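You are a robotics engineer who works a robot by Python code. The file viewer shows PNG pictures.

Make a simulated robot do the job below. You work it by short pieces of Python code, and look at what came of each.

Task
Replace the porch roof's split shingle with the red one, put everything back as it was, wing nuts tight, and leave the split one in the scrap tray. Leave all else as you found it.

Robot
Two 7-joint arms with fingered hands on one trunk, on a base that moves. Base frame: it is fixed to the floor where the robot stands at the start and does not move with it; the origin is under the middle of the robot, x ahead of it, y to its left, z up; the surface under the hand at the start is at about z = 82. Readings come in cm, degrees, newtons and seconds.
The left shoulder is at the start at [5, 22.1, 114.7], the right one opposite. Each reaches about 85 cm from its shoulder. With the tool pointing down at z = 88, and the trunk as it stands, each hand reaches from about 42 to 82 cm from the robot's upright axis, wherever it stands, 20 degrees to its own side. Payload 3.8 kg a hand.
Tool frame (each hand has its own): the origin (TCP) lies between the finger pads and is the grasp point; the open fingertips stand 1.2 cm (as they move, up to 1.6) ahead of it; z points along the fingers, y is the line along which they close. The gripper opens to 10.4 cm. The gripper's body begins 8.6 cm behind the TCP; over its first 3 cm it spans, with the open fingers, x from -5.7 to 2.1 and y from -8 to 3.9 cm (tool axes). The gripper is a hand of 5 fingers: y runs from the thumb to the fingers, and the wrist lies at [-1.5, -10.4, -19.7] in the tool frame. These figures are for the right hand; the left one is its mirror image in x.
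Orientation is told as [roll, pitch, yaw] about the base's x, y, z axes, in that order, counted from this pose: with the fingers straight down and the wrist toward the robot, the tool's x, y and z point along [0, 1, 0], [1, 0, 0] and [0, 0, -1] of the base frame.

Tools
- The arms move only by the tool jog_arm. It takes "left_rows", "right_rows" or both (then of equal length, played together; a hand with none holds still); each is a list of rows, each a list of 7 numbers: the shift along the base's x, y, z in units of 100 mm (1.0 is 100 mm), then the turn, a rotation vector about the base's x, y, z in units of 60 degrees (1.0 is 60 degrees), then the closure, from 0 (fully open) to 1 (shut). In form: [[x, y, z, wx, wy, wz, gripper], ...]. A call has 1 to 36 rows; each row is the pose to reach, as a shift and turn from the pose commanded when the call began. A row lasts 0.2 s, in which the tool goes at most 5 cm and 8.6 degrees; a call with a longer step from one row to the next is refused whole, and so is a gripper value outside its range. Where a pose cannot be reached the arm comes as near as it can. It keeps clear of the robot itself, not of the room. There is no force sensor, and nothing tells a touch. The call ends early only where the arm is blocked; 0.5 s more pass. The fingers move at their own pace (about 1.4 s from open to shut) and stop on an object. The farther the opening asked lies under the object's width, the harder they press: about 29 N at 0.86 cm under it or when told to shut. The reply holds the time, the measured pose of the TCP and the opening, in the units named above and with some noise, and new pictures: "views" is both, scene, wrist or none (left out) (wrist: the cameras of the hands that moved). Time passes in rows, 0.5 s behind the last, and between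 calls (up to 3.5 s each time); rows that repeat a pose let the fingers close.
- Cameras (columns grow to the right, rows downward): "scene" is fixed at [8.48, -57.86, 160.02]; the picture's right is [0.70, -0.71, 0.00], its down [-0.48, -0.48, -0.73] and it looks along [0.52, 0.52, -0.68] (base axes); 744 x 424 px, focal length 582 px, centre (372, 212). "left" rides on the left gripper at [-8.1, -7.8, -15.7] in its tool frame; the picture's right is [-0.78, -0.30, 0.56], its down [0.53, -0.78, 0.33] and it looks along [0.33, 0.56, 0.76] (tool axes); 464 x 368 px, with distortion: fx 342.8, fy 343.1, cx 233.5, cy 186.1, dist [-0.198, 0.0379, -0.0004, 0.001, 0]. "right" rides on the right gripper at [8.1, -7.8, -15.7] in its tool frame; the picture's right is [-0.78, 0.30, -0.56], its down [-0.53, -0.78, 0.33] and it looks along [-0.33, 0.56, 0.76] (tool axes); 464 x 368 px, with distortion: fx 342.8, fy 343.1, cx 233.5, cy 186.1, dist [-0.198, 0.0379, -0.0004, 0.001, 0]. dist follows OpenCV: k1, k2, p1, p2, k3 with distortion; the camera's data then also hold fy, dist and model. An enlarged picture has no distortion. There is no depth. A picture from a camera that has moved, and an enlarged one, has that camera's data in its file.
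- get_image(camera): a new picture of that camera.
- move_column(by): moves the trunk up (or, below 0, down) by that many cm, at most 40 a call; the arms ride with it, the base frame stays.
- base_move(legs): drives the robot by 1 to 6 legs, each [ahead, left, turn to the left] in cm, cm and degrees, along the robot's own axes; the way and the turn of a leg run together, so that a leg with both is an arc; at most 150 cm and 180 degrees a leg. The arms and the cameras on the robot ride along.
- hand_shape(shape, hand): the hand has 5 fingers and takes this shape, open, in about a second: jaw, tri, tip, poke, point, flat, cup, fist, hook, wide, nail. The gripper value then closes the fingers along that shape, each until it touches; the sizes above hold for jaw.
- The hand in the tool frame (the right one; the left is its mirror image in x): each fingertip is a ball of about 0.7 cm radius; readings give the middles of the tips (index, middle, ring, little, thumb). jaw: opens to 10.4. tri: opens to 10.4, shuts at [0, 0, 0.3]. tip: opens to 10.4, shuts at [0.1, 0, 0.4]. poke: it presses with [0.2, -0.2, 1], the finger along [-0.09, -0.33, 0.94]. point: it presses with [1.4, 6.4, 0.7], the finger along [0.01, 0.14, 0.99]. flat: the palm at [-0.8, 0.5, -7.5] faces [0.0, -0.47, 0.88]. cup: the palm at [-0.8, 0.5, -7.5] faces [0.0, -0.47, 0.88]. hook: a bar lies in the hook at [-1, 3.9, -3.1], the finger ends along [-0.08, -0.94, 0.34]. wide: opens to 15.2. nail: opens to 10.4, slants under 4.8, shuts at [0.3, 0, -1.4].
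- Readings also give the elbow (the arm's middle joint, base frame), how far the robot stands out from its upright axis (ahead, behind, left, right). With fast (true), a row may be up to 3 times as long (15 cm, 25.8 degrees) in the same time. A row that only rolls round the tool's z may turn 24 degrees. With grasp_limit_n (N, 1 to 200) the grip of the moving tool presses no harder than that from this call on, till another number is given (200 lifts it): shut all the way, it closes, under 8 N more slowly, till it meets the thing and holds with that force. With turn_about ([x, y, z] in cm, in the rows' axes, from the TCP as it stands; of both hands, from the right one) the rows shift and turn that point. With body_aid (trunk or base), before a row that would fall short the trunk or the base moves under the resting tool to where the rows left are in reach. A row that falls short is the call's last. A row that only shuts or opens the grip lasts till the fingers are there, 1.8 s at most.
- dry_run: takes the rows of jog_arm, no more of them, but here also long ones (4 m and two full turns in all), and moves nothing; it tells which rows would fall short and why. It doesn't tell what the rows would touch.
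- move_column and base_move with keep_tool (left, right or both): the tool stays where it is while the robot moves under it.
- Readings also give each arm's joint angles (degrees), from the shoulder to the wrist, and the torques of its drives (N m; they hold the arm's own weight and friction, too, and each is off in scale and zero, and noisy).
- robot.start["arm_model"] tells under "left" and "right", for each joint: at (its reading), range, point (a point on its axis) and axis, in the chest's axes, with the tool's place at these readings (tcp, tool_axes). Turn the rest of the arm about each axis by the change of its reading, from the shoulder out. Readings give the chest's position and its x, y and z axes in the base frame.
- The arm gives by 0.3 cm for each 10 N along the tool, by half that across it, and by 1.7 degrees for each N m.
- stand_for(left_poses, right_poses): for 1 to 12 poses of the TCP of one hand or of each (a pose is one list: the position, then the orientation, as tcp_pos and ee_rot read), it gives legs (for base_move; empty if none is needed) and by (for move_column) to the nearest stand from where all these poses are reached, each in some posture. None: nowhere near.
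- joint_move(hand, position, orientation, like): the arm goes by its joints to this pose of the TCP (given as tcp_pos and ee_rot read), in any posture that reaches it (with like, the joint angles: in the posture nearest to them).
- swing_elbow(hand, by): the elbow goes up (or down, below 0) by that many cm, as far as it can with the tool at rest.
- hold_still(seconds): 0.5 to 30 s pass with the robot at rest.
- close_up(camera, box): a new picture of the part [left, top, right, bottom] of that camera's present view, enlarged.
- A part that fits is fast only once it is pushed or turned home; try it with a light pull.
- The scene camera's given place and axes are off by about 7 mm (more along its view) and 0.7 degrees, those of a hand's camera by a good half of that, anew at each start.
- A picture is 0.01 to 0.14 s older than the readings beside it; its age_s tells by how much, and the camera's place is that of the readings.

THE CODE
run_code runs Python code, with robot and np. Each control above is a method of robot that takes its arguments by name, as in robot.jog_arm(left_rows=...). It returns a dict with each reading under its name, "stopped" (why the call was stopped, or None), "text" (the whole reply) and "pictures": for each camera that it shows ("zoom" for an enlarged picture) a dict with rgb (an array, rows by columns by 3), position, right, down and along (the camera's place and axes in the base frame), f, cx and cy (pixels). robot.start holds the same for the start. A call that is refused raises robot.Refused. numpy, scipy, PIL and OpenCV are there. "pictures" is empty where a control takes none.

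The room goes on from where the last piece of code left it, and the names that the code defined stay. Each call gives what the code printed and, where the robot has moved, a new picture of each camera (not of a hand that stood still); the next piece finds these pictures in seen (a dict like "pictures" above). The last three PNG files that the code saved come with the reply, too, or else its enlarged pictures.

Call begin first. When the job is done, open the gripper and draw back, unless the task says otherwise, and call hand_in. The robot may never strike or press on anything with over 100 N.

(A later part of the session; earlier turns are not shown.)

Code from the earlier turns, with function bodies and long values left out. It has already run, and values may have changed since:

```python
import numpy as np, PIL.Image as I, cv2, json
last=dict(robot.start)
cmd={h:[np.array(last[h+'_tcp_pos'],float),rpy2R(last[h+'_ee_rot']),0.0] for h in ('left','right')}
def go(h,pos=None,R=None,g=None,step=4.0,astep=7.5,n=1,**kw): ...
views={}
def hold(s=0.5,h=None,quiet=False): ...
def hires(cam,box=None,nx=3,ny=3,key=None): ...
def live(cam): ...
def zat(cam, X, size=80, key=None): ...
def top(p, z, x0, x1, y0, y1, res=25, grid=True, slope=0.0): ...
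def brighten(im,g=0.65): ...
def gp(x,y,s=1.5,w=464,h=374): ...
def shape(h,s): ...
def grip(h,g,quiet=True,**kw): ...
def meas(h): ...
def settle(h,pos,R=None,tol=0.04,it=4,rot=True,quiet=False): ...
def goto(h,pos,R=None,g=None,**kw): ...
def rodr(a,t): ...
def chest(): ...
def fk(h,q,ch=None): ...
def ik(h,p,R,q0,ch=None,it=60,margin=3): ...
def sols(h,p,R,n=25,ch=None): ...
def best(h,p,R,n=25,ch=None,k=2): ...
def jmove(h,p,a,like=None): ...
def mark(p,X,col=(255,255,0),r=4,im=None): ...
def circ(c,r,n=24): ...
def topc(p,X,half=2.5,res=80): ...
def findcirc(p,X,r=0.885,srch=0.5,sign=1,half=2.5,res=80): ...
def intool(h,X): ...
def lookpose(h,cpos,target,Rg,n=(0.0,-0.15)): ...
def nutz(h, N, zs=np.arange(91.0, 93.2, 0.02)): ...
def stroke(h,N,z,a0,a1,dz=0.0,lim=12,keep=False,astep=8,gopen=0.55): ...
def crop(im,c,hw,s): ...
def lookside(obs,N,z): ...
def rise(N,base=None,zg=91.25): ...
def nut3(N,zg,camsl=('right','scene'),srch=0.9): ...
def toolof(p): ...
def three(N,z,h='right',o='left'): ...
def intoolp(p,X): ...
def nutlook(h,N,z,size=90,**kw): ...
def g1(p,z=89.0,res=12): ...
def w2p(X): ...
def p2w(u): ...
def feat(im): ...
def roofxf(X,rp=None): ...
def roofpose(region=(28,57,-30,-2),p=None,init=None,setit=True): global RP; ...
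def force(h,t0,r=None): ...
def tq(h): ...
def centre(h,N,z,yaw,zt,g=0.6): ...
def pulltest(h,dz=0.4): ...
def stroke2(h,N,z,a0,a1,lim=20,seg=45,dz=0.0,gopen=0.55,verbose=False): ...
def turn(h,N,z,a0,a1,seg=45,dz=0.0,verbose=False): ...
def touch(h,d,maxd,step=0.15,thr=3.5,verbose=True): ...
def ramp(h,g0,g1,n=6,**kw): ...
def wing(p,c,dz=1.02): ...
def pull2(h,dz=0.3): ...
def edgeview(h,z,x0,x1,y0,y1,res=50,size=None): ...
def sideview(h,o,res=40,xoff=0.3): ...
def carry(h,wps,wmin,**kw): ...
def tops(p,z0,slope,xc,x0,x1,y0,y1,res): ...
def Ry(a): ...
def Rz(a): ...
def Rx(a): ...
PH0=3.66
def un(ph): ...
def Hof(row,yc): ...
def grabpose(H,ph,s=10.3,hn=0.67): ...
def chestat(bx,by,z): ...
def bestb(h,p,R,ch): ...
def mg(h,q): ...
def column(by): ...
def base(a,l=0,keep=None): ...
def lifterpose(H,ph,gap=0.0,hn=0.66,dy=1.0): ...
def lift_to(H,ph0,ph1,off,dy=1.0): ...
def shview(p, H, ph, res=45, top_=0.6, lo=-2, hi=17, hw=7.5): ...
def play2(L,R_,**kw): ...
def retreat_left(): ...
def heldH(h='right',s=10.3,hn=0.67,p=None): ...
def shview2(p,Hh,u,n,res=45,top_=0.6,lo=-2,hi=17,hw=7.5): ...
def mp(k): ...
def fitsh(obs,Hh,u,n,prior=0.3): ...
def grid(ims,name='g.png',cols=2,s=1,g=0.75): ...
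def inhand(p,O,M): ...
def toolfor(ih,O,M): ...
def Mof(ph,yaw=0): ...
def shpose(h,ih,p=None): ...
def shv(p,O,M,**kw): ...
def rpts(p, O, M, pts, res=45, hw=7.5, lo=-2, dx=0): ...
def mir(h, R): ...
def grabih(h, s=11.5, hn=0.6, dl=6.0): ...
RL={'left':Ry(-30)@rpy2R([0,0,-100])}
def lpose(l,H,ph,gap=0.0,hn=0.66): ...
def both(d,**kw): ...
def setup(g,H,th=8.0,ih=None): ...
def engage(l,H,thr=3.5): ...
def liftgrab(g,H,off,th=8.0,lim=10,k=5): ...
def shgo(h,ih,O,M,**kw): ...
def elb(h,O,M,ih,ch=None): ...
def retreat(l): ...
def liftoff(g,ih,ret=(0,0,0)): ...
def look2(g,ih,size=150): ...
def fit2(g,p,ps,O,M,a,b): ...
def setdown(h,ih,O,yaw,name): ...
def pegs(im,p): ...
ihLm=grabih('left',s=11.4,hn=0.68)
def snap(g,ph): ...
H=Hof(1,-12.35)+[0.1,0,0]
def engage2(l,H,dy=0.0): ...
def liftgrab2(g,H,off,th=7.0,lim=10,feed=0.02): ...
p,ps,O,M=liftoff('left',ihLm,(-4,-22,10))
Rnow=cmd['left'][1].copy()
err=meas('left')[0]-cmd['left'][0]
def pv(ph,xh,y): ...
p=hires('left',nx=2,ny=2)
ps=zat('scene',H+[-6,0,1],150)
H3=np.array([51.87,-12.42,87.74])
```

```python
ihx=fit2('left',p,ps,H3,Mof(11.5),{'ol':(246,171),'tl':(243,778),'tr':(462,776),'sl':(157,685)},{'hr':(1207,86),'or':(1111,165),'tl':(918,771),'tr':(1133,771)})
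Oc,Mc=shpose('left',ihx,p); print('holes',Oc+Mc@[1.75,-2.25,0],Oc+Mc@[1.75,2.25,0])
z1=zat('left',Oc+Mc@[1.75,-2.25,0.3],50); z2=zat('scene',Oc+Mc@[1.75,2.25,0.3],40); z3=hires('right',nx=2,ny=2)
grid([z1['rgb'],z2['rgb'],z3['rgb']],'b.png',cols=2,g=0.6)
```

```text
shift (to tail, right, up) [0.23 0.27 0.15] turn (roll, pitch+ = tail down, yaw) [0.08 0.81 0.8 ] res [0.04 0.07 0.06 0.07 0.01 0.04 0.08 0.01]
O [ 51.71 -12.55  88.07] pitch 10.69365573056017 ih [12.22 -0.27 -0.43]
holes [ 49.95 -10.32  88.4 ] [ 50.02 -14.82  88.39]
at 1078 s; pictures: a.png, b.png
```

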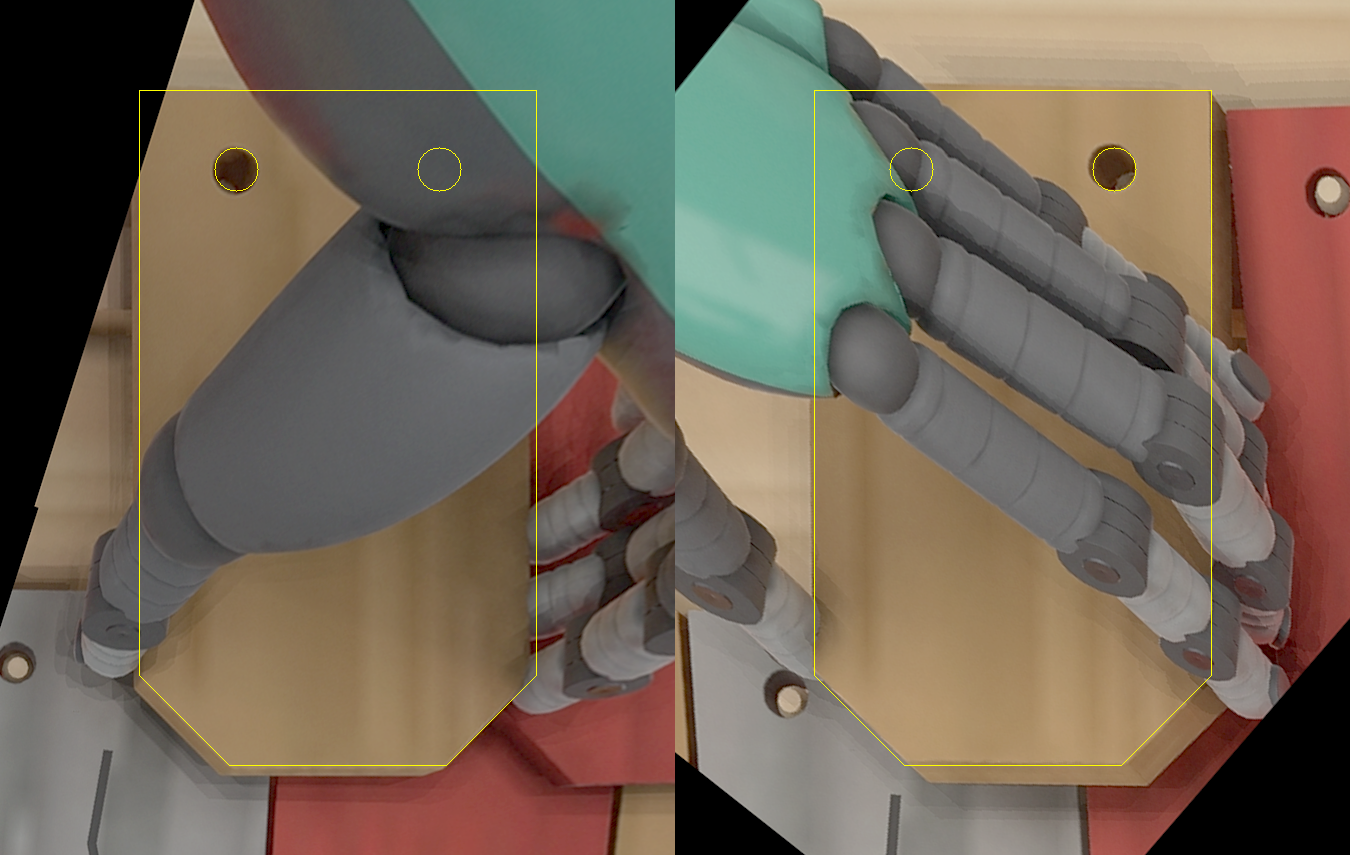

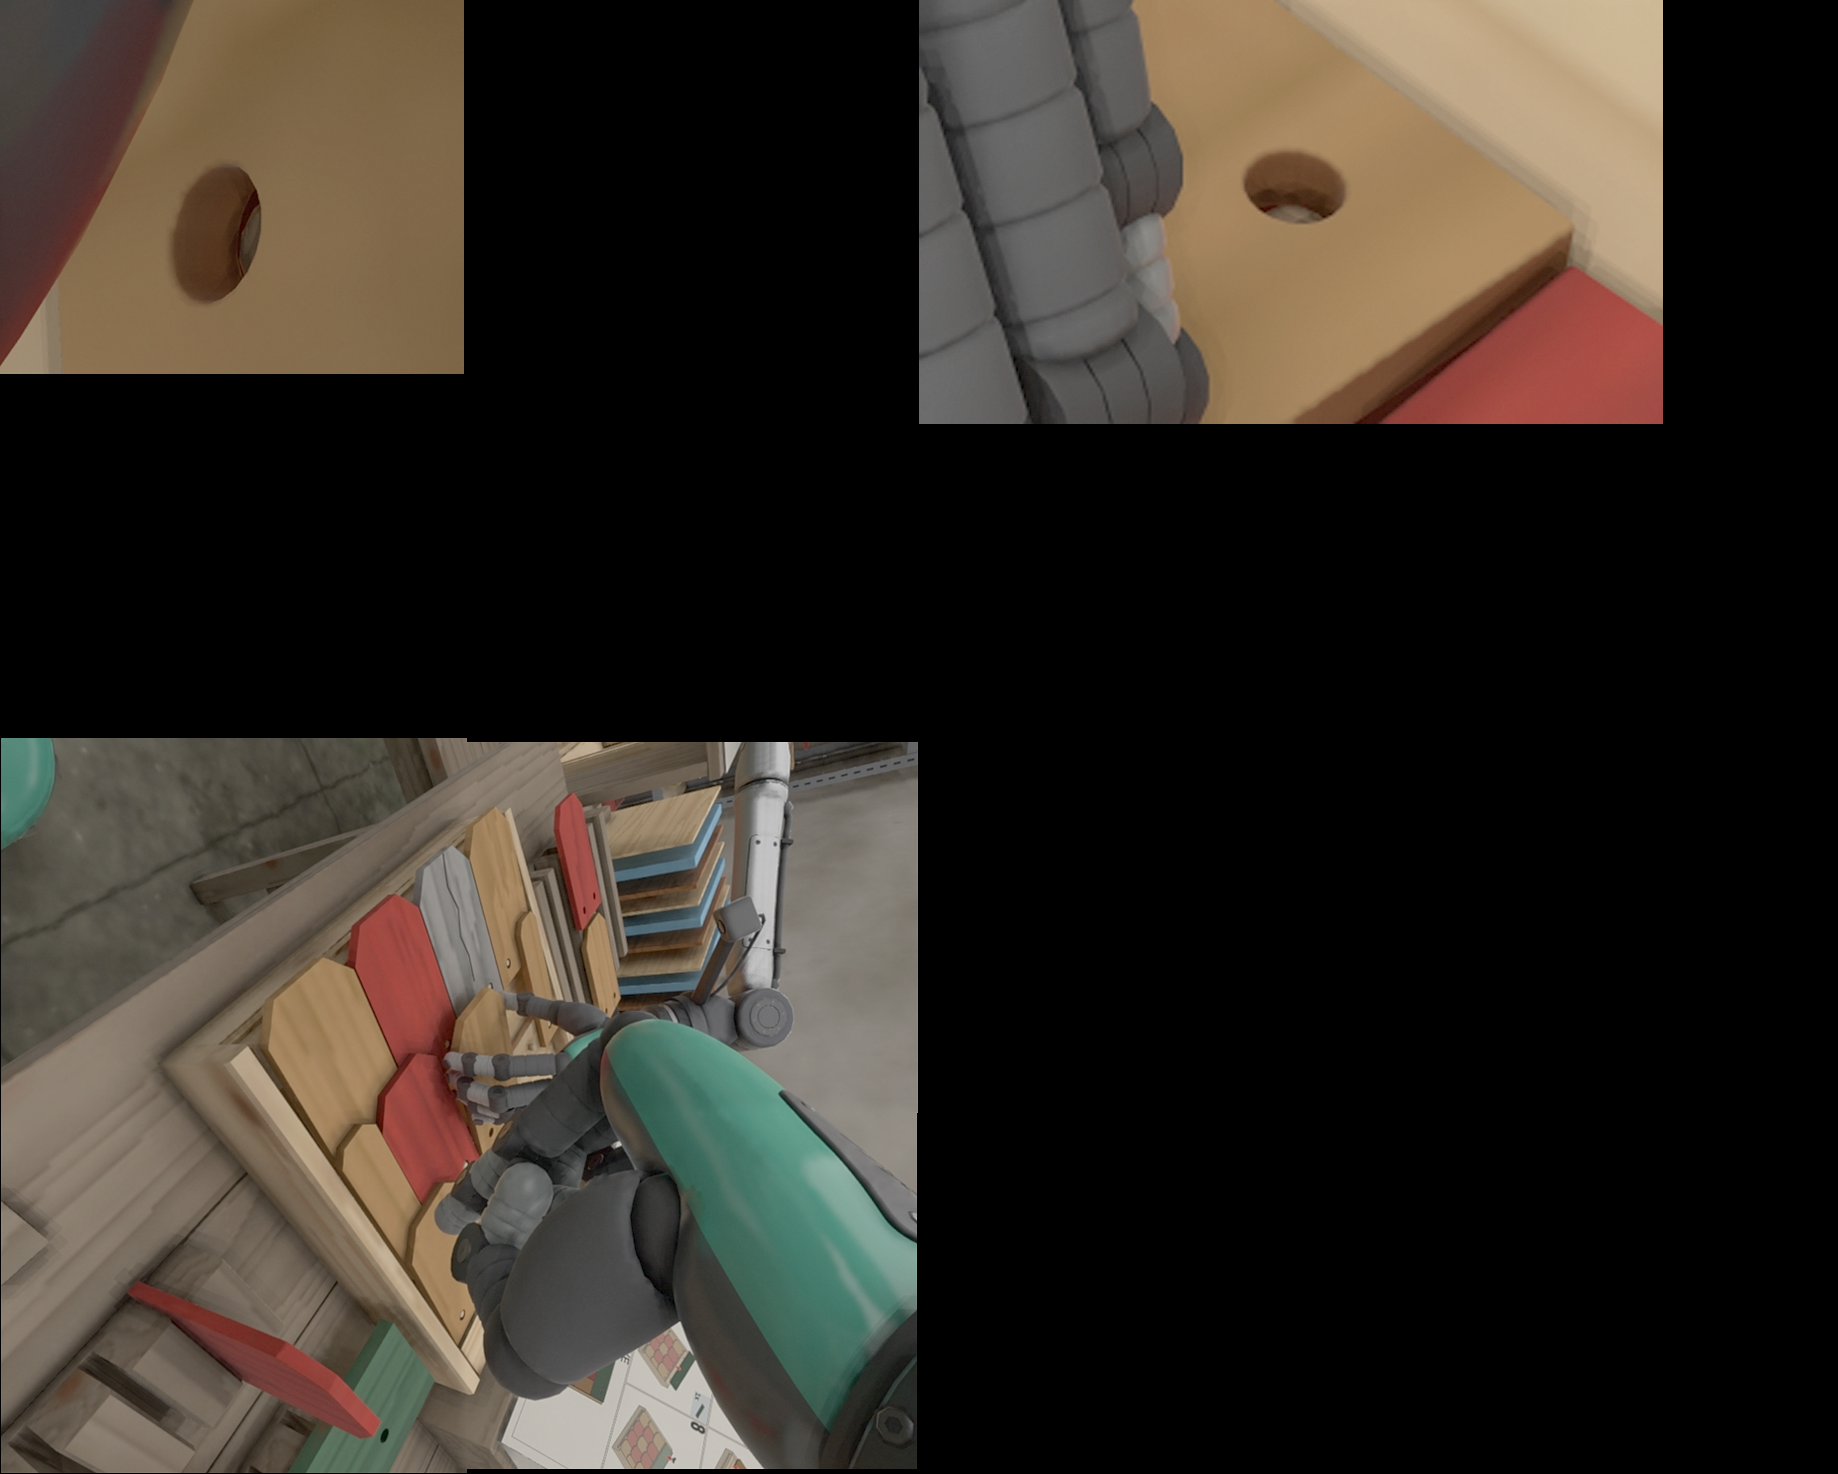

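```python
go('left',cmd['left'][0]+[0.2,0.2,0],step=0.1,quiet=True); hold(0.5,quiet=True)
p=hires('left',nx=2,ny=2); ps=zat('scene',H+[-6,0,1],150)
z1=zat('left',Oc+Mc@[1.75,-2.25,0.3],50); z2=zat('scene',Oc+Mc@[1.75,2.25,0.3],40)
print(meas('left')[0],last['left_grip_width'])
grid([shv(p,H3,Mof(11.5)),shv(ps,H3,Mof(11.5)),z1['rgb'],z2['rgb']],'a.png')
```

```text
[ 40.19 -12.51  91.01] 8.53
at 1080 s; pictures: scene, a.png
```

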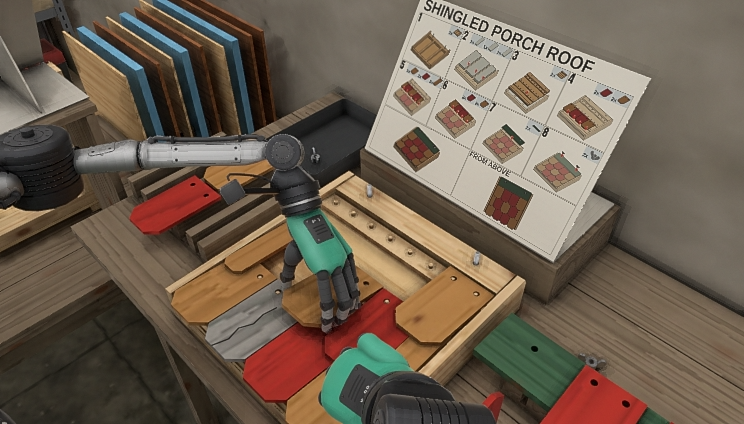

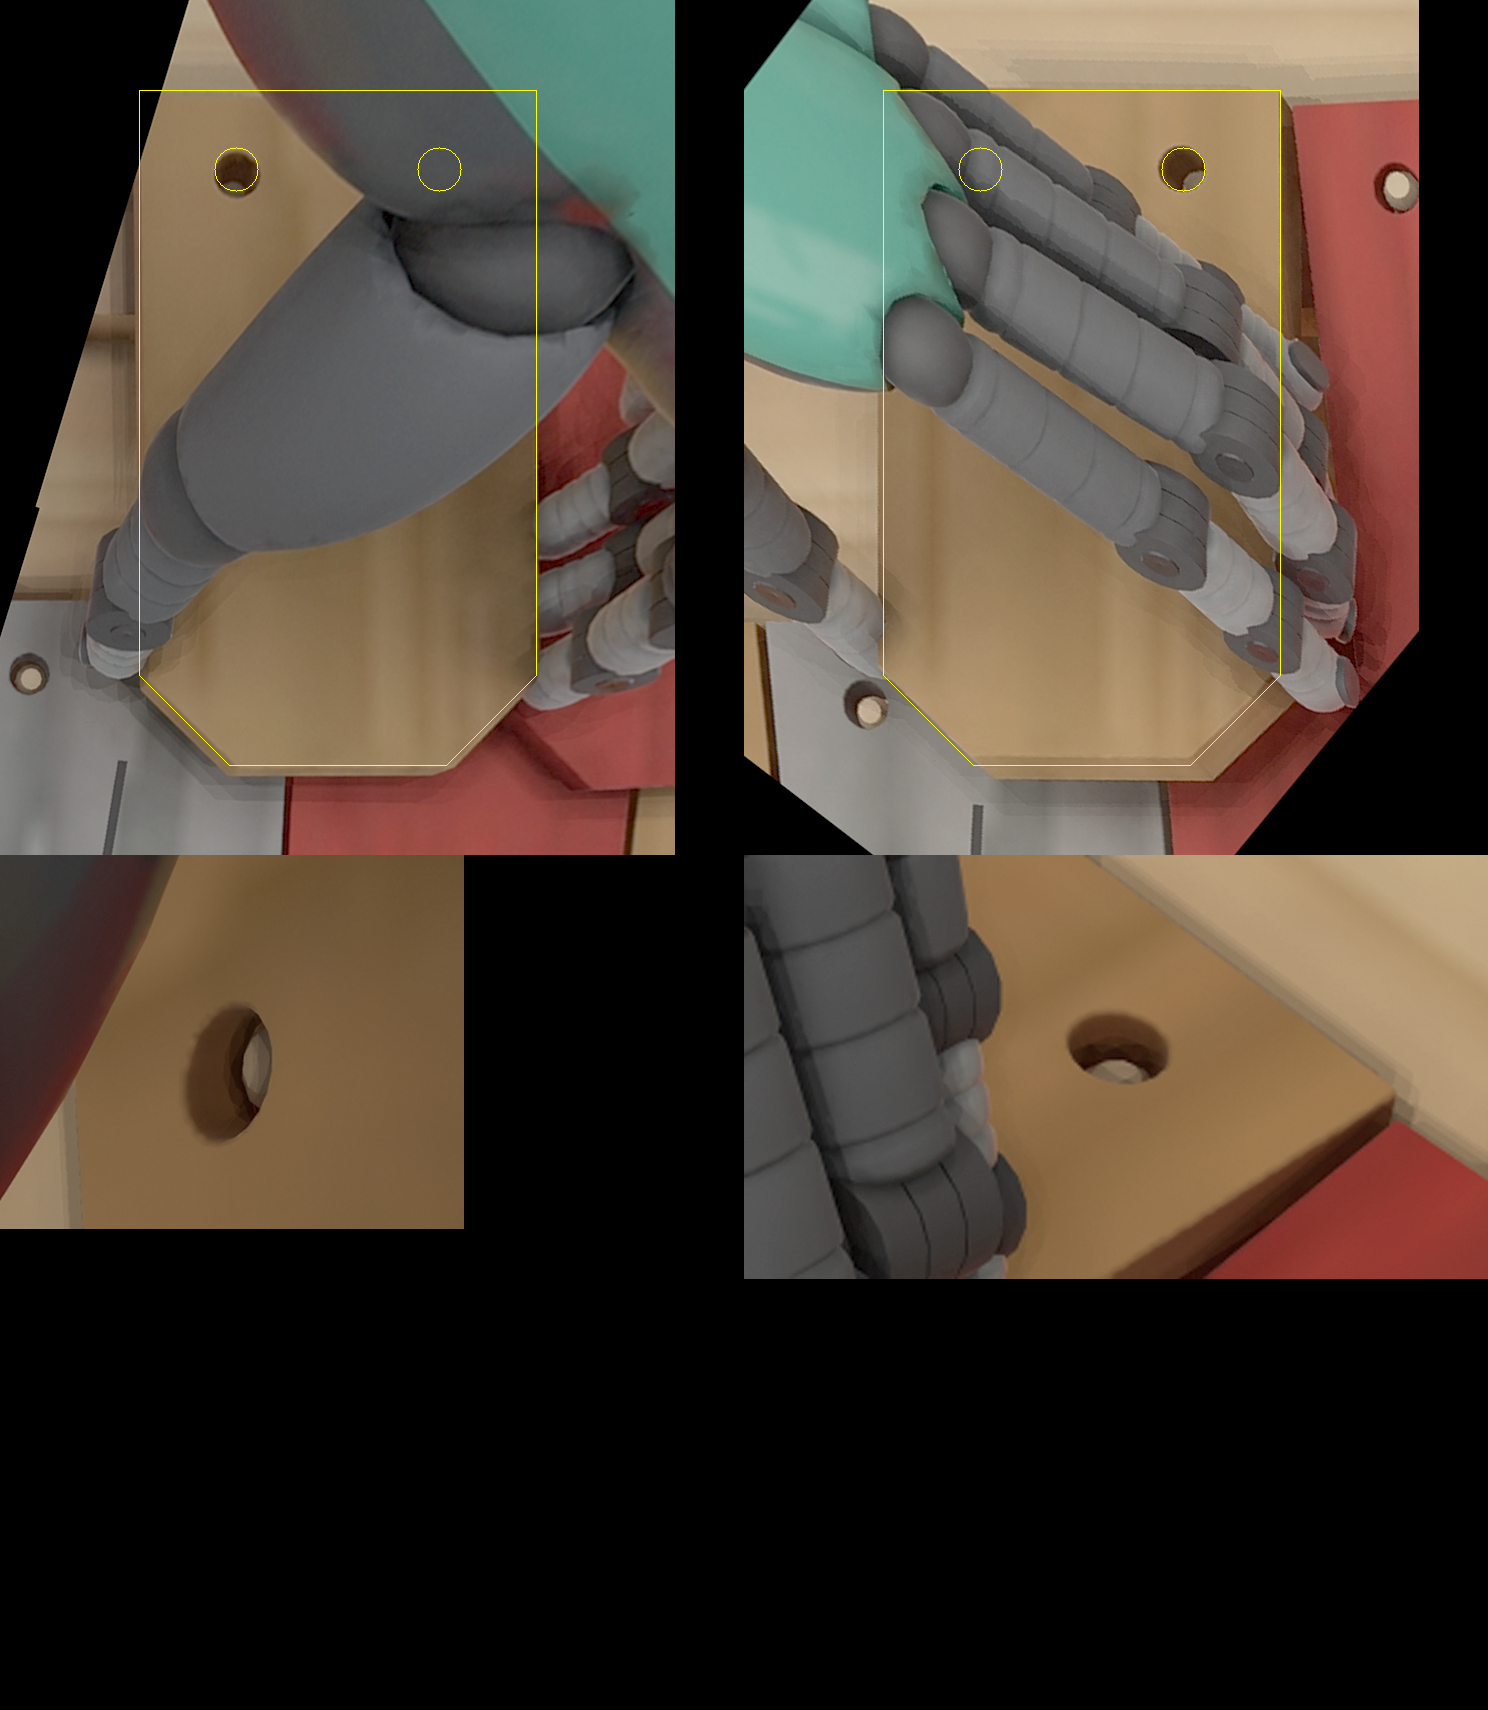

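```python
go('left',cmd['left'][0]+[0,0,-0.12],quiet=True)
grip('left',0.0); hold(0.5,quiet=True)
go('left',cmd['left'][0]+[0,2,8],step=2,quiet=True)
go('left',(42,8,100),quiet=True); hold(0.5,quiet=True)
ps=hires('scene',box=[150,200,480,424],nx=2,ny=2)
grid([ps['rgb'],top(ps,88.8,22,56,-32,8,res=24)],'a.png')
```

```text
at 1086 s; pictures: scene, left, a.png
```

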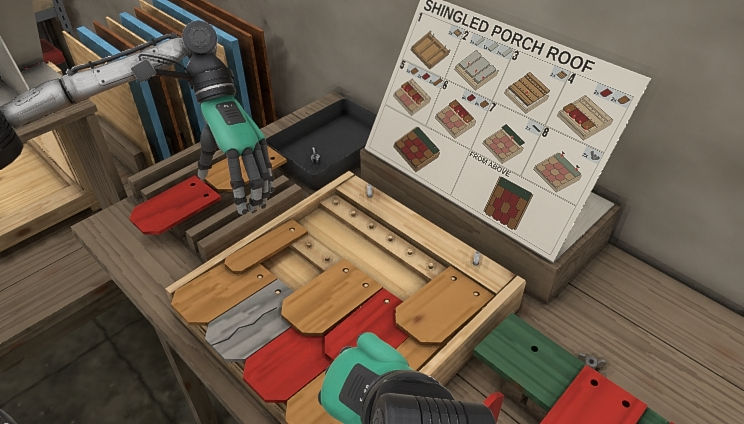

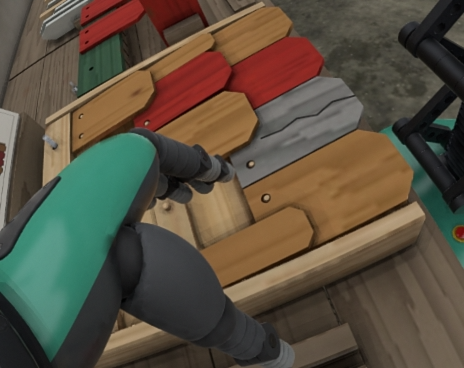

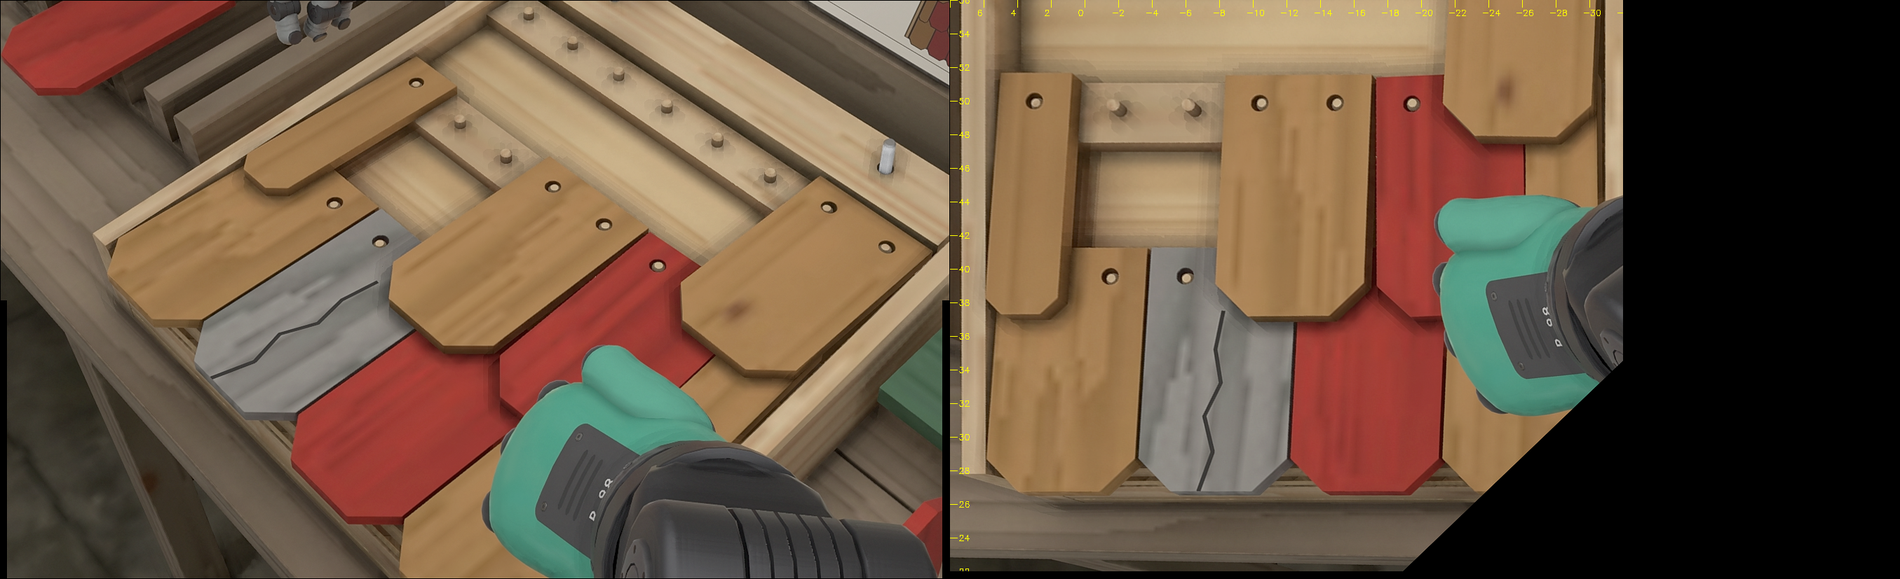

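```python
H=np.array([51.87,-12.4,87.74]); ihRm=grabih('right',s=11.1,hn=0.6)
Pg,Rg=toolfor(ihRm,H,Mof(PH0+6.7))
shape('left','poke'); go('left',lpose('left',H,PH0,2.0)+[0,10,8],RL['left'],g=1.0,quiet=True)
go('right',(38,-26,103),quiet=True); shape('right','jaw'); go('right',Pg+[2,-3,10],Rg,g=0.0,quiet=True)
im=setup('right',H,th=6.7,ih=ihRm)
ps=zat('scene',H+[-6,0,1],170)
grid([im,shv(ps,H,Mof(PH0))],'a.png')
```

```text
grabber F [-0.34 -0.18 -1.4 ] err [-0.08 -0.07 -0.03] [23.5, -44.56, 112.8] [14.05, 28.78, 111.62]
by camera [-0.14 -0.01 -0.05]
at 1099 s; pictures: scene, right, left, a.png
```

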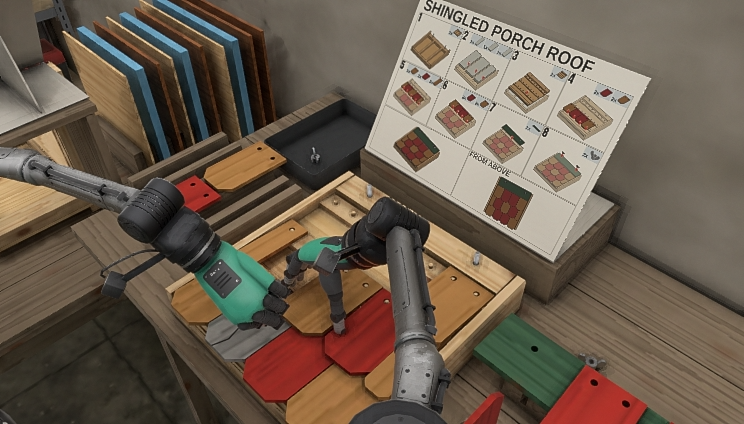

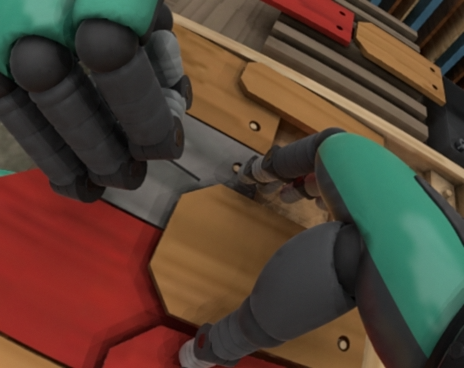

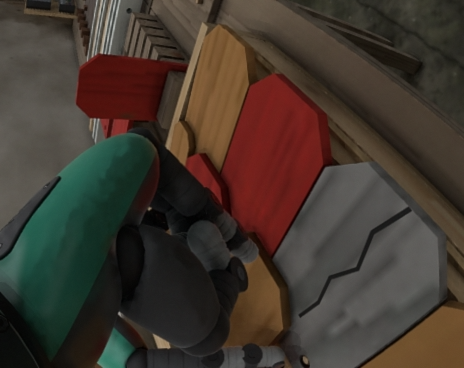

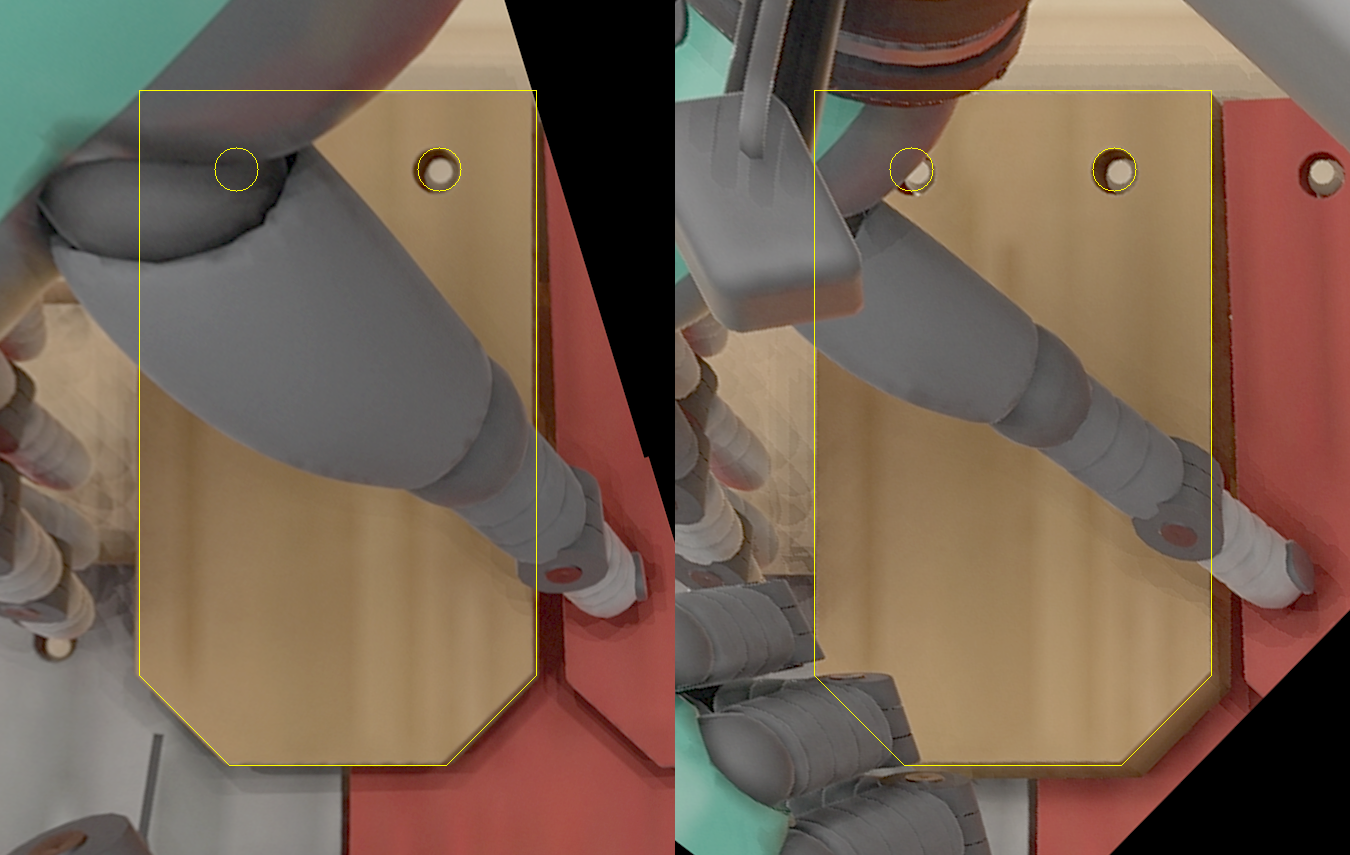

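```python
off=engage2('left',H)
p,im=liftgrab2('right',H,off,th=7.4)
pl=hires('left',nx=2,ny=2)
grid([im,pl['rgb']],'a.png',cols=2)
```

```text
floor True 0.05
free tip [-0.16, 0.06, 0.36]
tail [0.5  0.   0.07] [-0.39, -0.8, -0.08] [ 2.81 -0.38  4.32]
3.7 [-0.39, -0.8, -0.08]
7.4 [-0.34, -0.4, 0.24]
w 8.79 [[0.58, 5.21, 0.48], [-1.05, 5.02, 0.46], [-2.81, 5.0, -0.02], [-4.33, 4.8, -1.51], [0.09, -4.89, 0.4]] lifter tip [-0.14, 0.34, 0.31]
at 1112 s; pictures: scene, right, left, a.png
```

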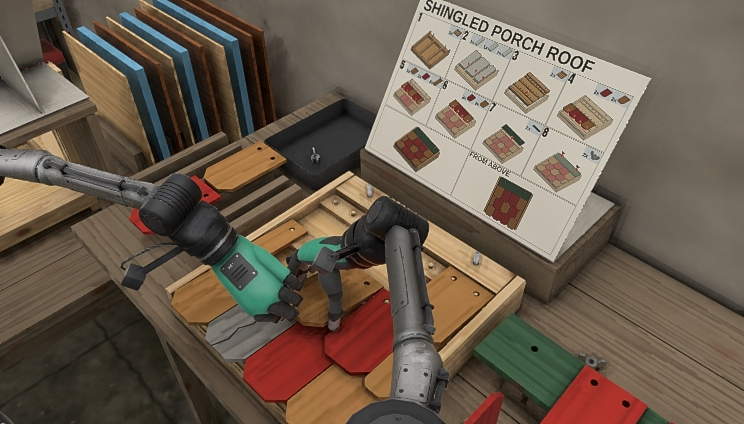

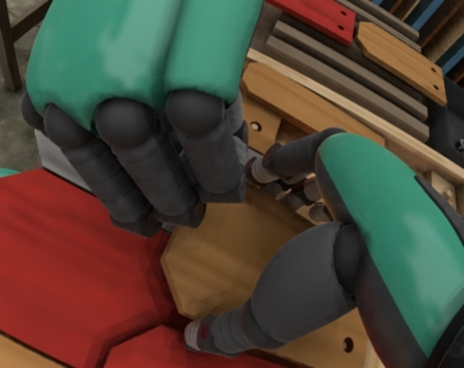

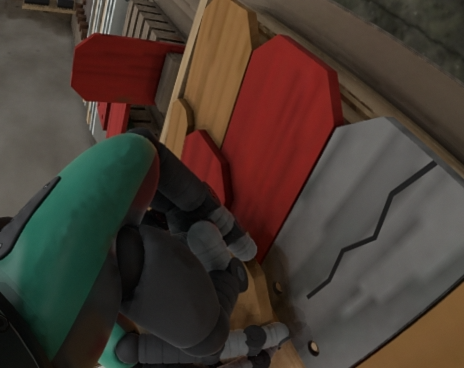

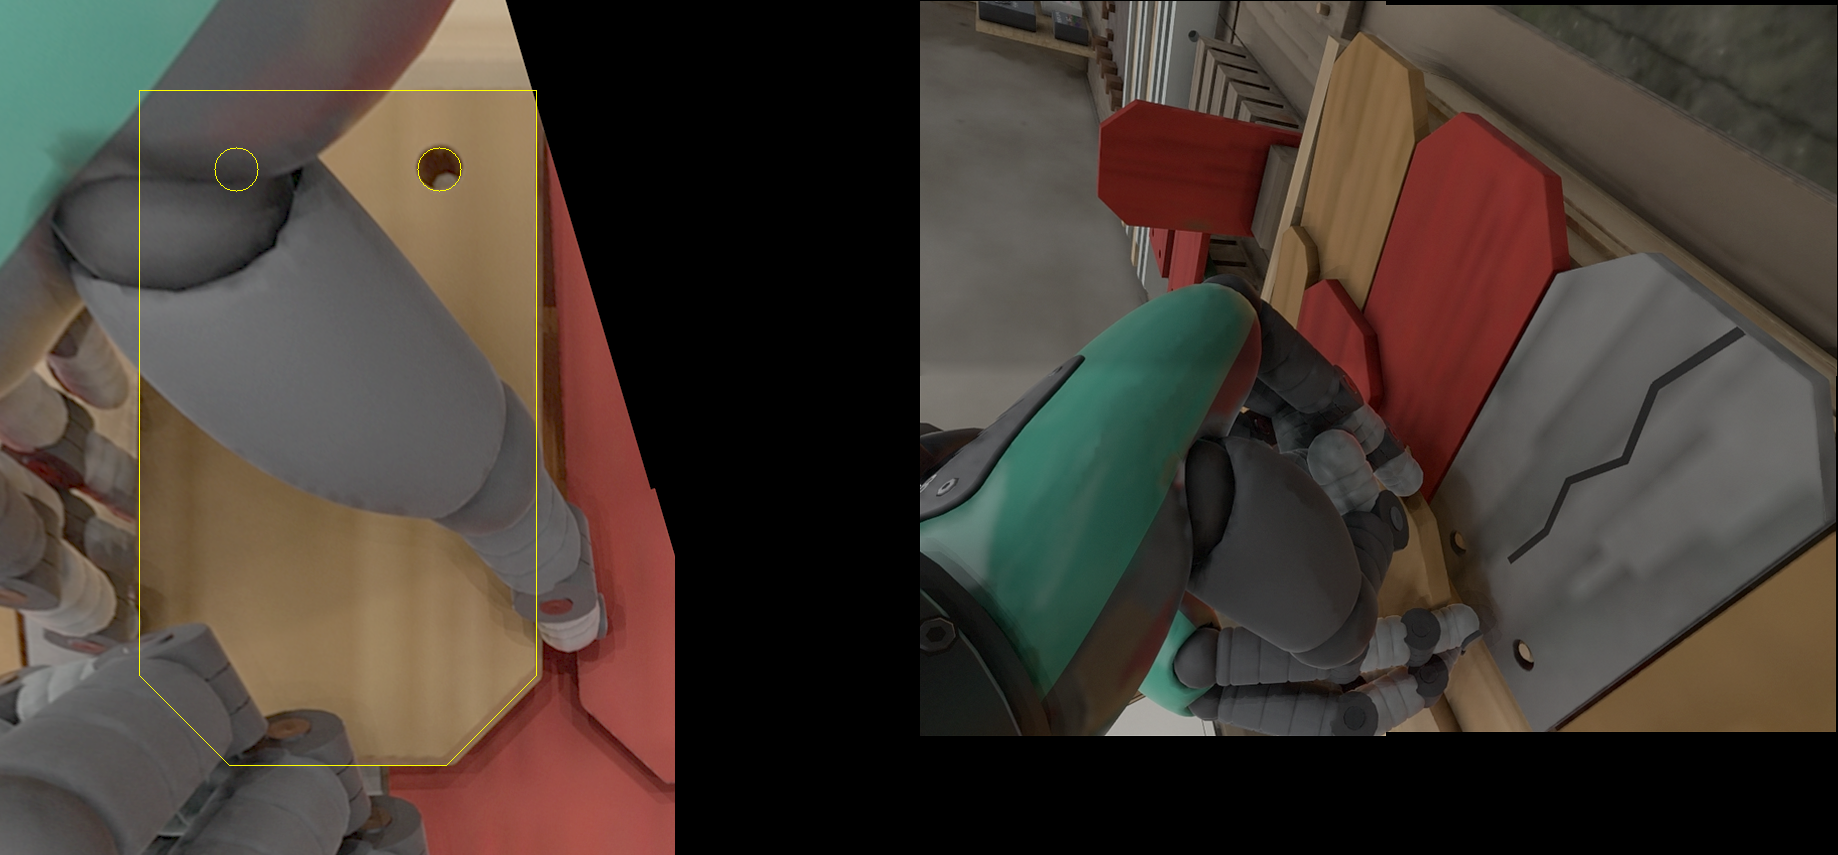

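```python
p,ps,O,M=liftoff('right',ihRm,(0,14,6))
```

```text
8.54 [[0.58, 5.21, 0.48], [-1.05, 5.02, 0.46], [-2.73, 5.12, 0.03], [-4.29, 4.92, -1.58], [-0.06, -4.76, 0.31]]
at 1117 s; pictures: scene, right, left, a.png
```

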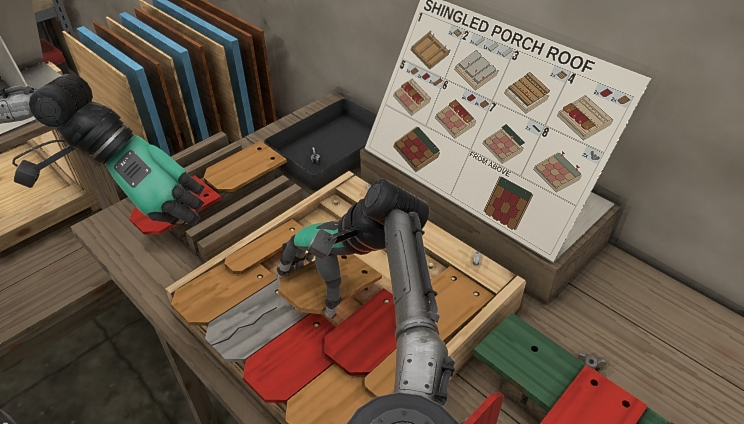

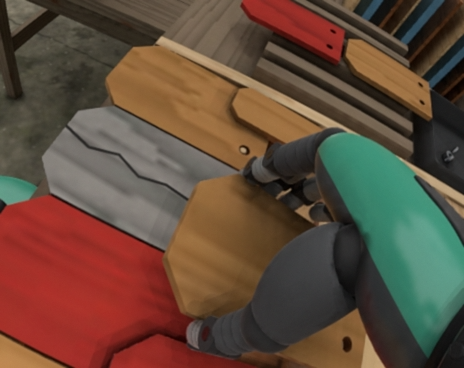

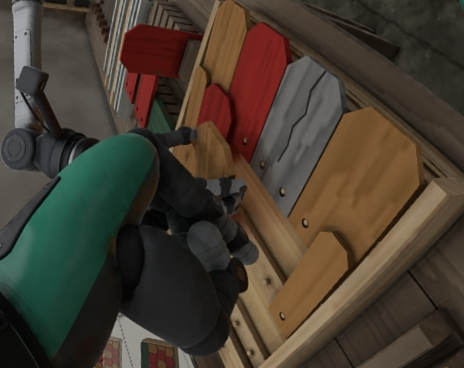

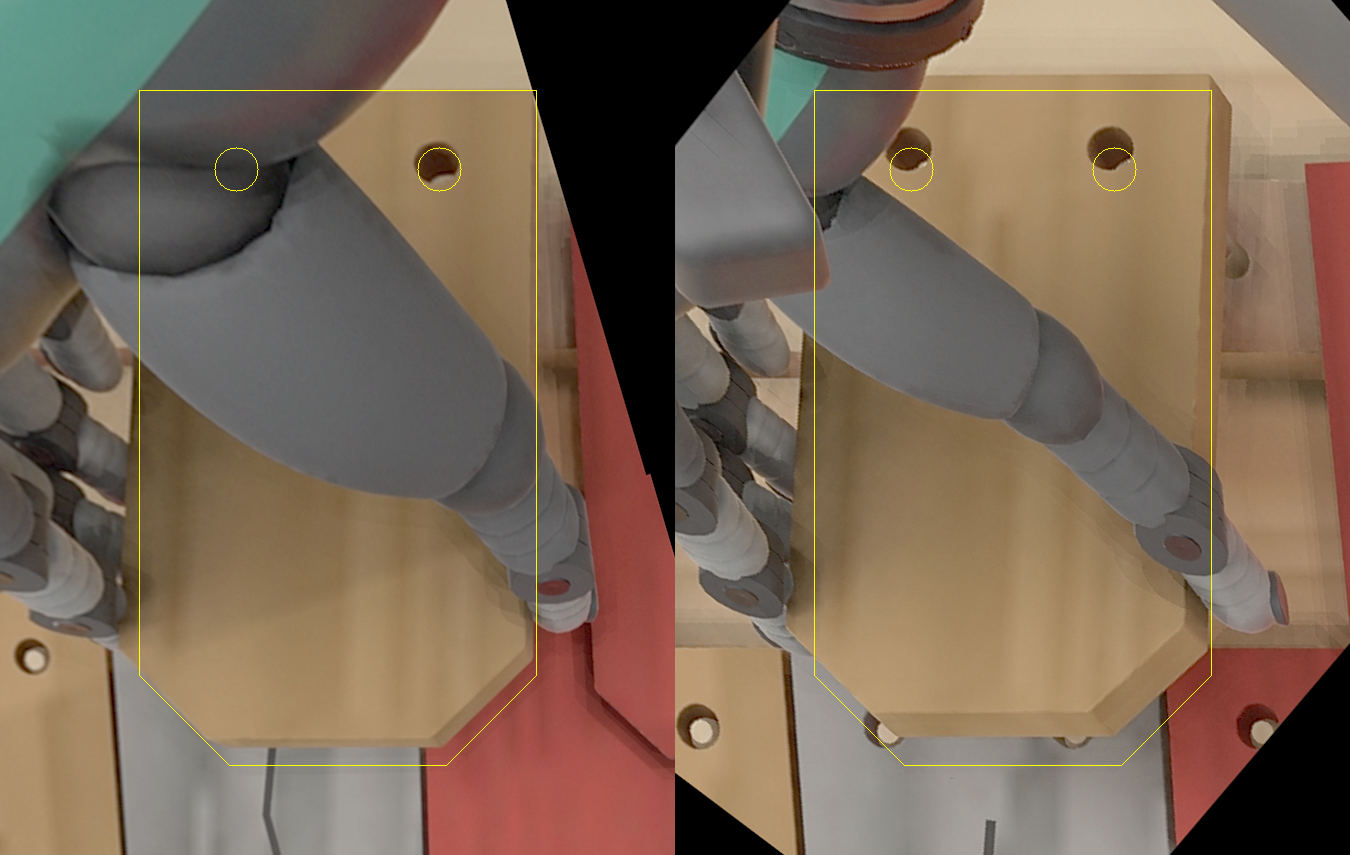

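```python
ihM3=fit2('right',p,ps,O,M,{'or':(437,164),'tl':(208,738),'tr':(431,738),'sr':(524,648),'sl':(119,650)},{'hr':(1210,75),'or':(1110,149),'ol':(909,149),'tl':(873,711),'tr':(1088,711),'sl':(786,625)})
so=views['s_open']
def pegview(p,row,y0,y1,z=88.24,res=50):
    x=60.56-10.5*row; im=top(p,z,x-2,x+2,y0,y1,res=res).copy()
    for k in range(8):
        y=3.4-4.5*k; cv2.circle(im,(int(round((y1-y)*res)),2*res),int(0.25*res),(255,255,0),1)
    return im
s2=hires('scene',box=[280,190,470,300],nx=2,ny=2)
grid([pegview(so,0,-30,6),pegview(so,1,-30,6),pegview(s2,0,-30,6),pegview(s2,1,-30,6)],'b.png',cols=1)
```

```text
shift (to tail, right, up) [-0.41 -0.    0.57] turn (roll, pitch+ = tail down, yaw) [ 0.16 -4.35  0.4 ] res [0.2  0.08 0.05 0.16 0.13 0.06 0.06 0.08 0.13 0.08 0.13]
O [ 51.56 -12.3   90.42] pitch 14.43082914121223 ih [-11.48   0.07  -0.42]
at 1117 s; pictures: a.png, b.png
```

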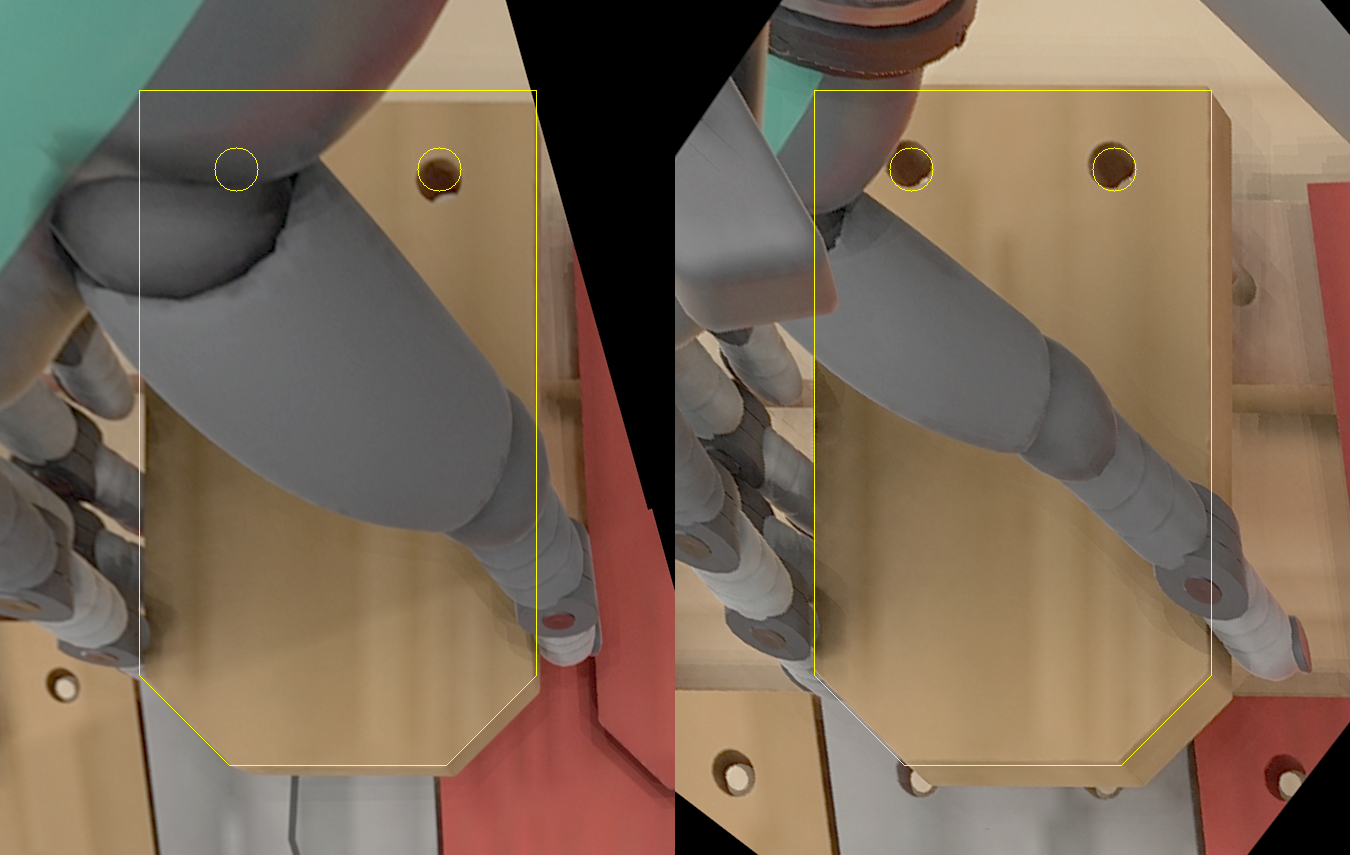

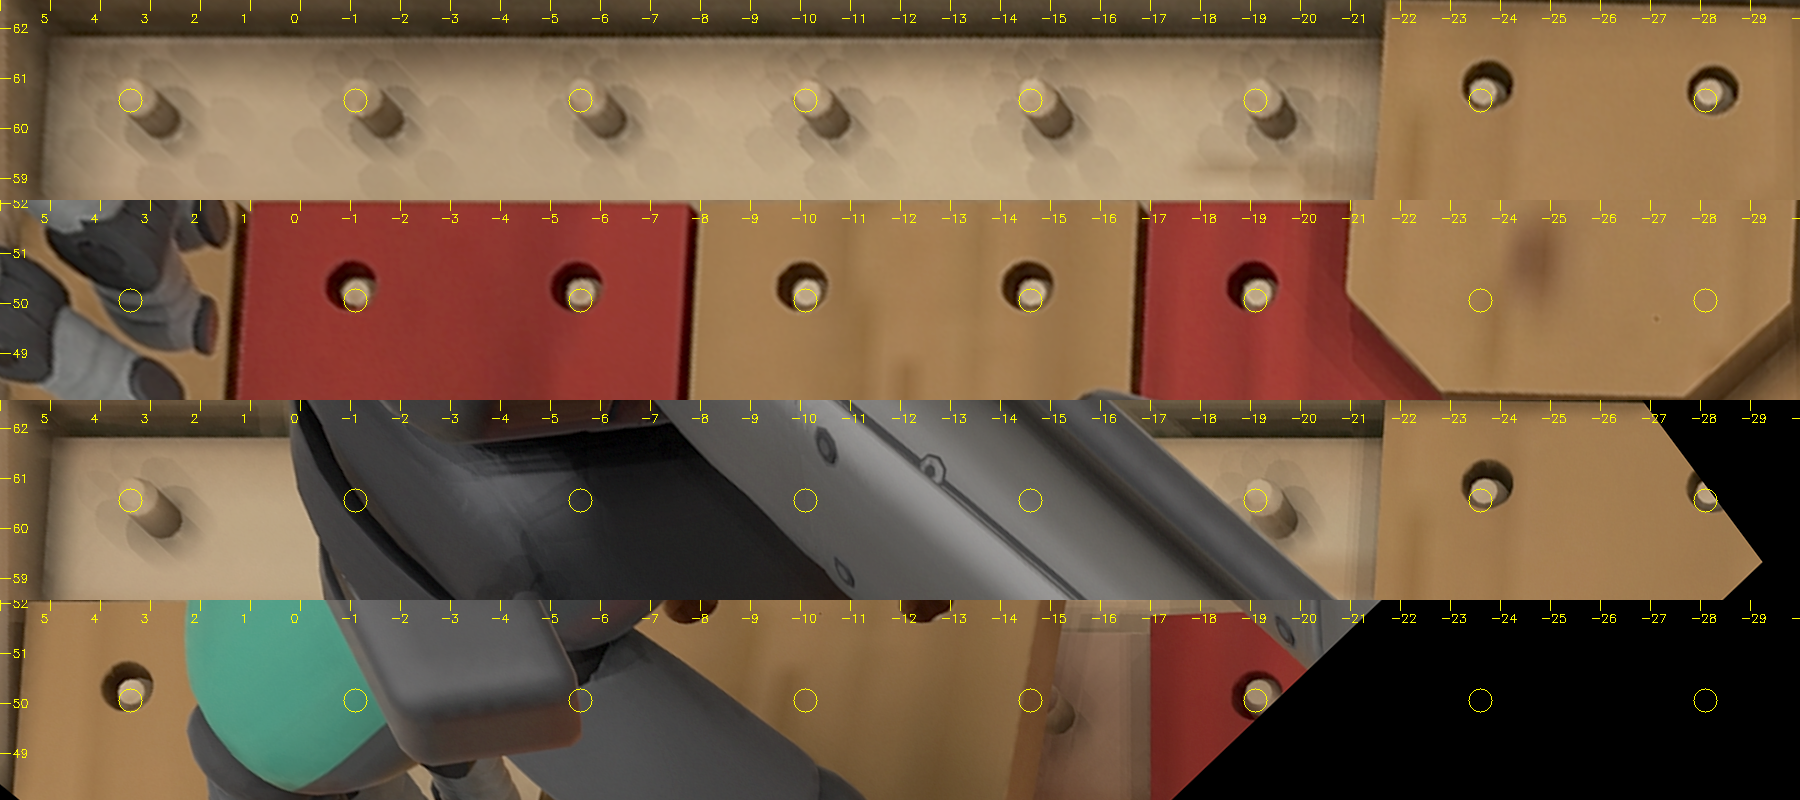

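```python
def Hn(row,yc): return np.array([62.4-10.5*row,yc,87.74])
Ht=Hn(0,-8.0)
wps=[toolfor(ihM3,np.array(O_,float),Mof(ph)) for O_,ph in [((52,-12,92),13),((62,-8,92),9),((62.3,-8.0,89.0),8)]]
ok=carry('right',wps,8.0,step=2.5); hold(0.7,quiet=True)
p=hires('right',nx=2,ny=2); O,M=shpose('right',ihM3,p); print(O)
ps=zat('scene',O+7*M[:,0],150)
grid([shv(p,O,M),shv(ps,O,M),ps['rgb']],'a.png',cols=3)
```

```text
carried [49.56 -8.49 90.49] [9.8, -0.1, 89.7] 8.65
[60.97 -8.46 88.92]
at 1121 s; pictures: scene, right, a.png
```

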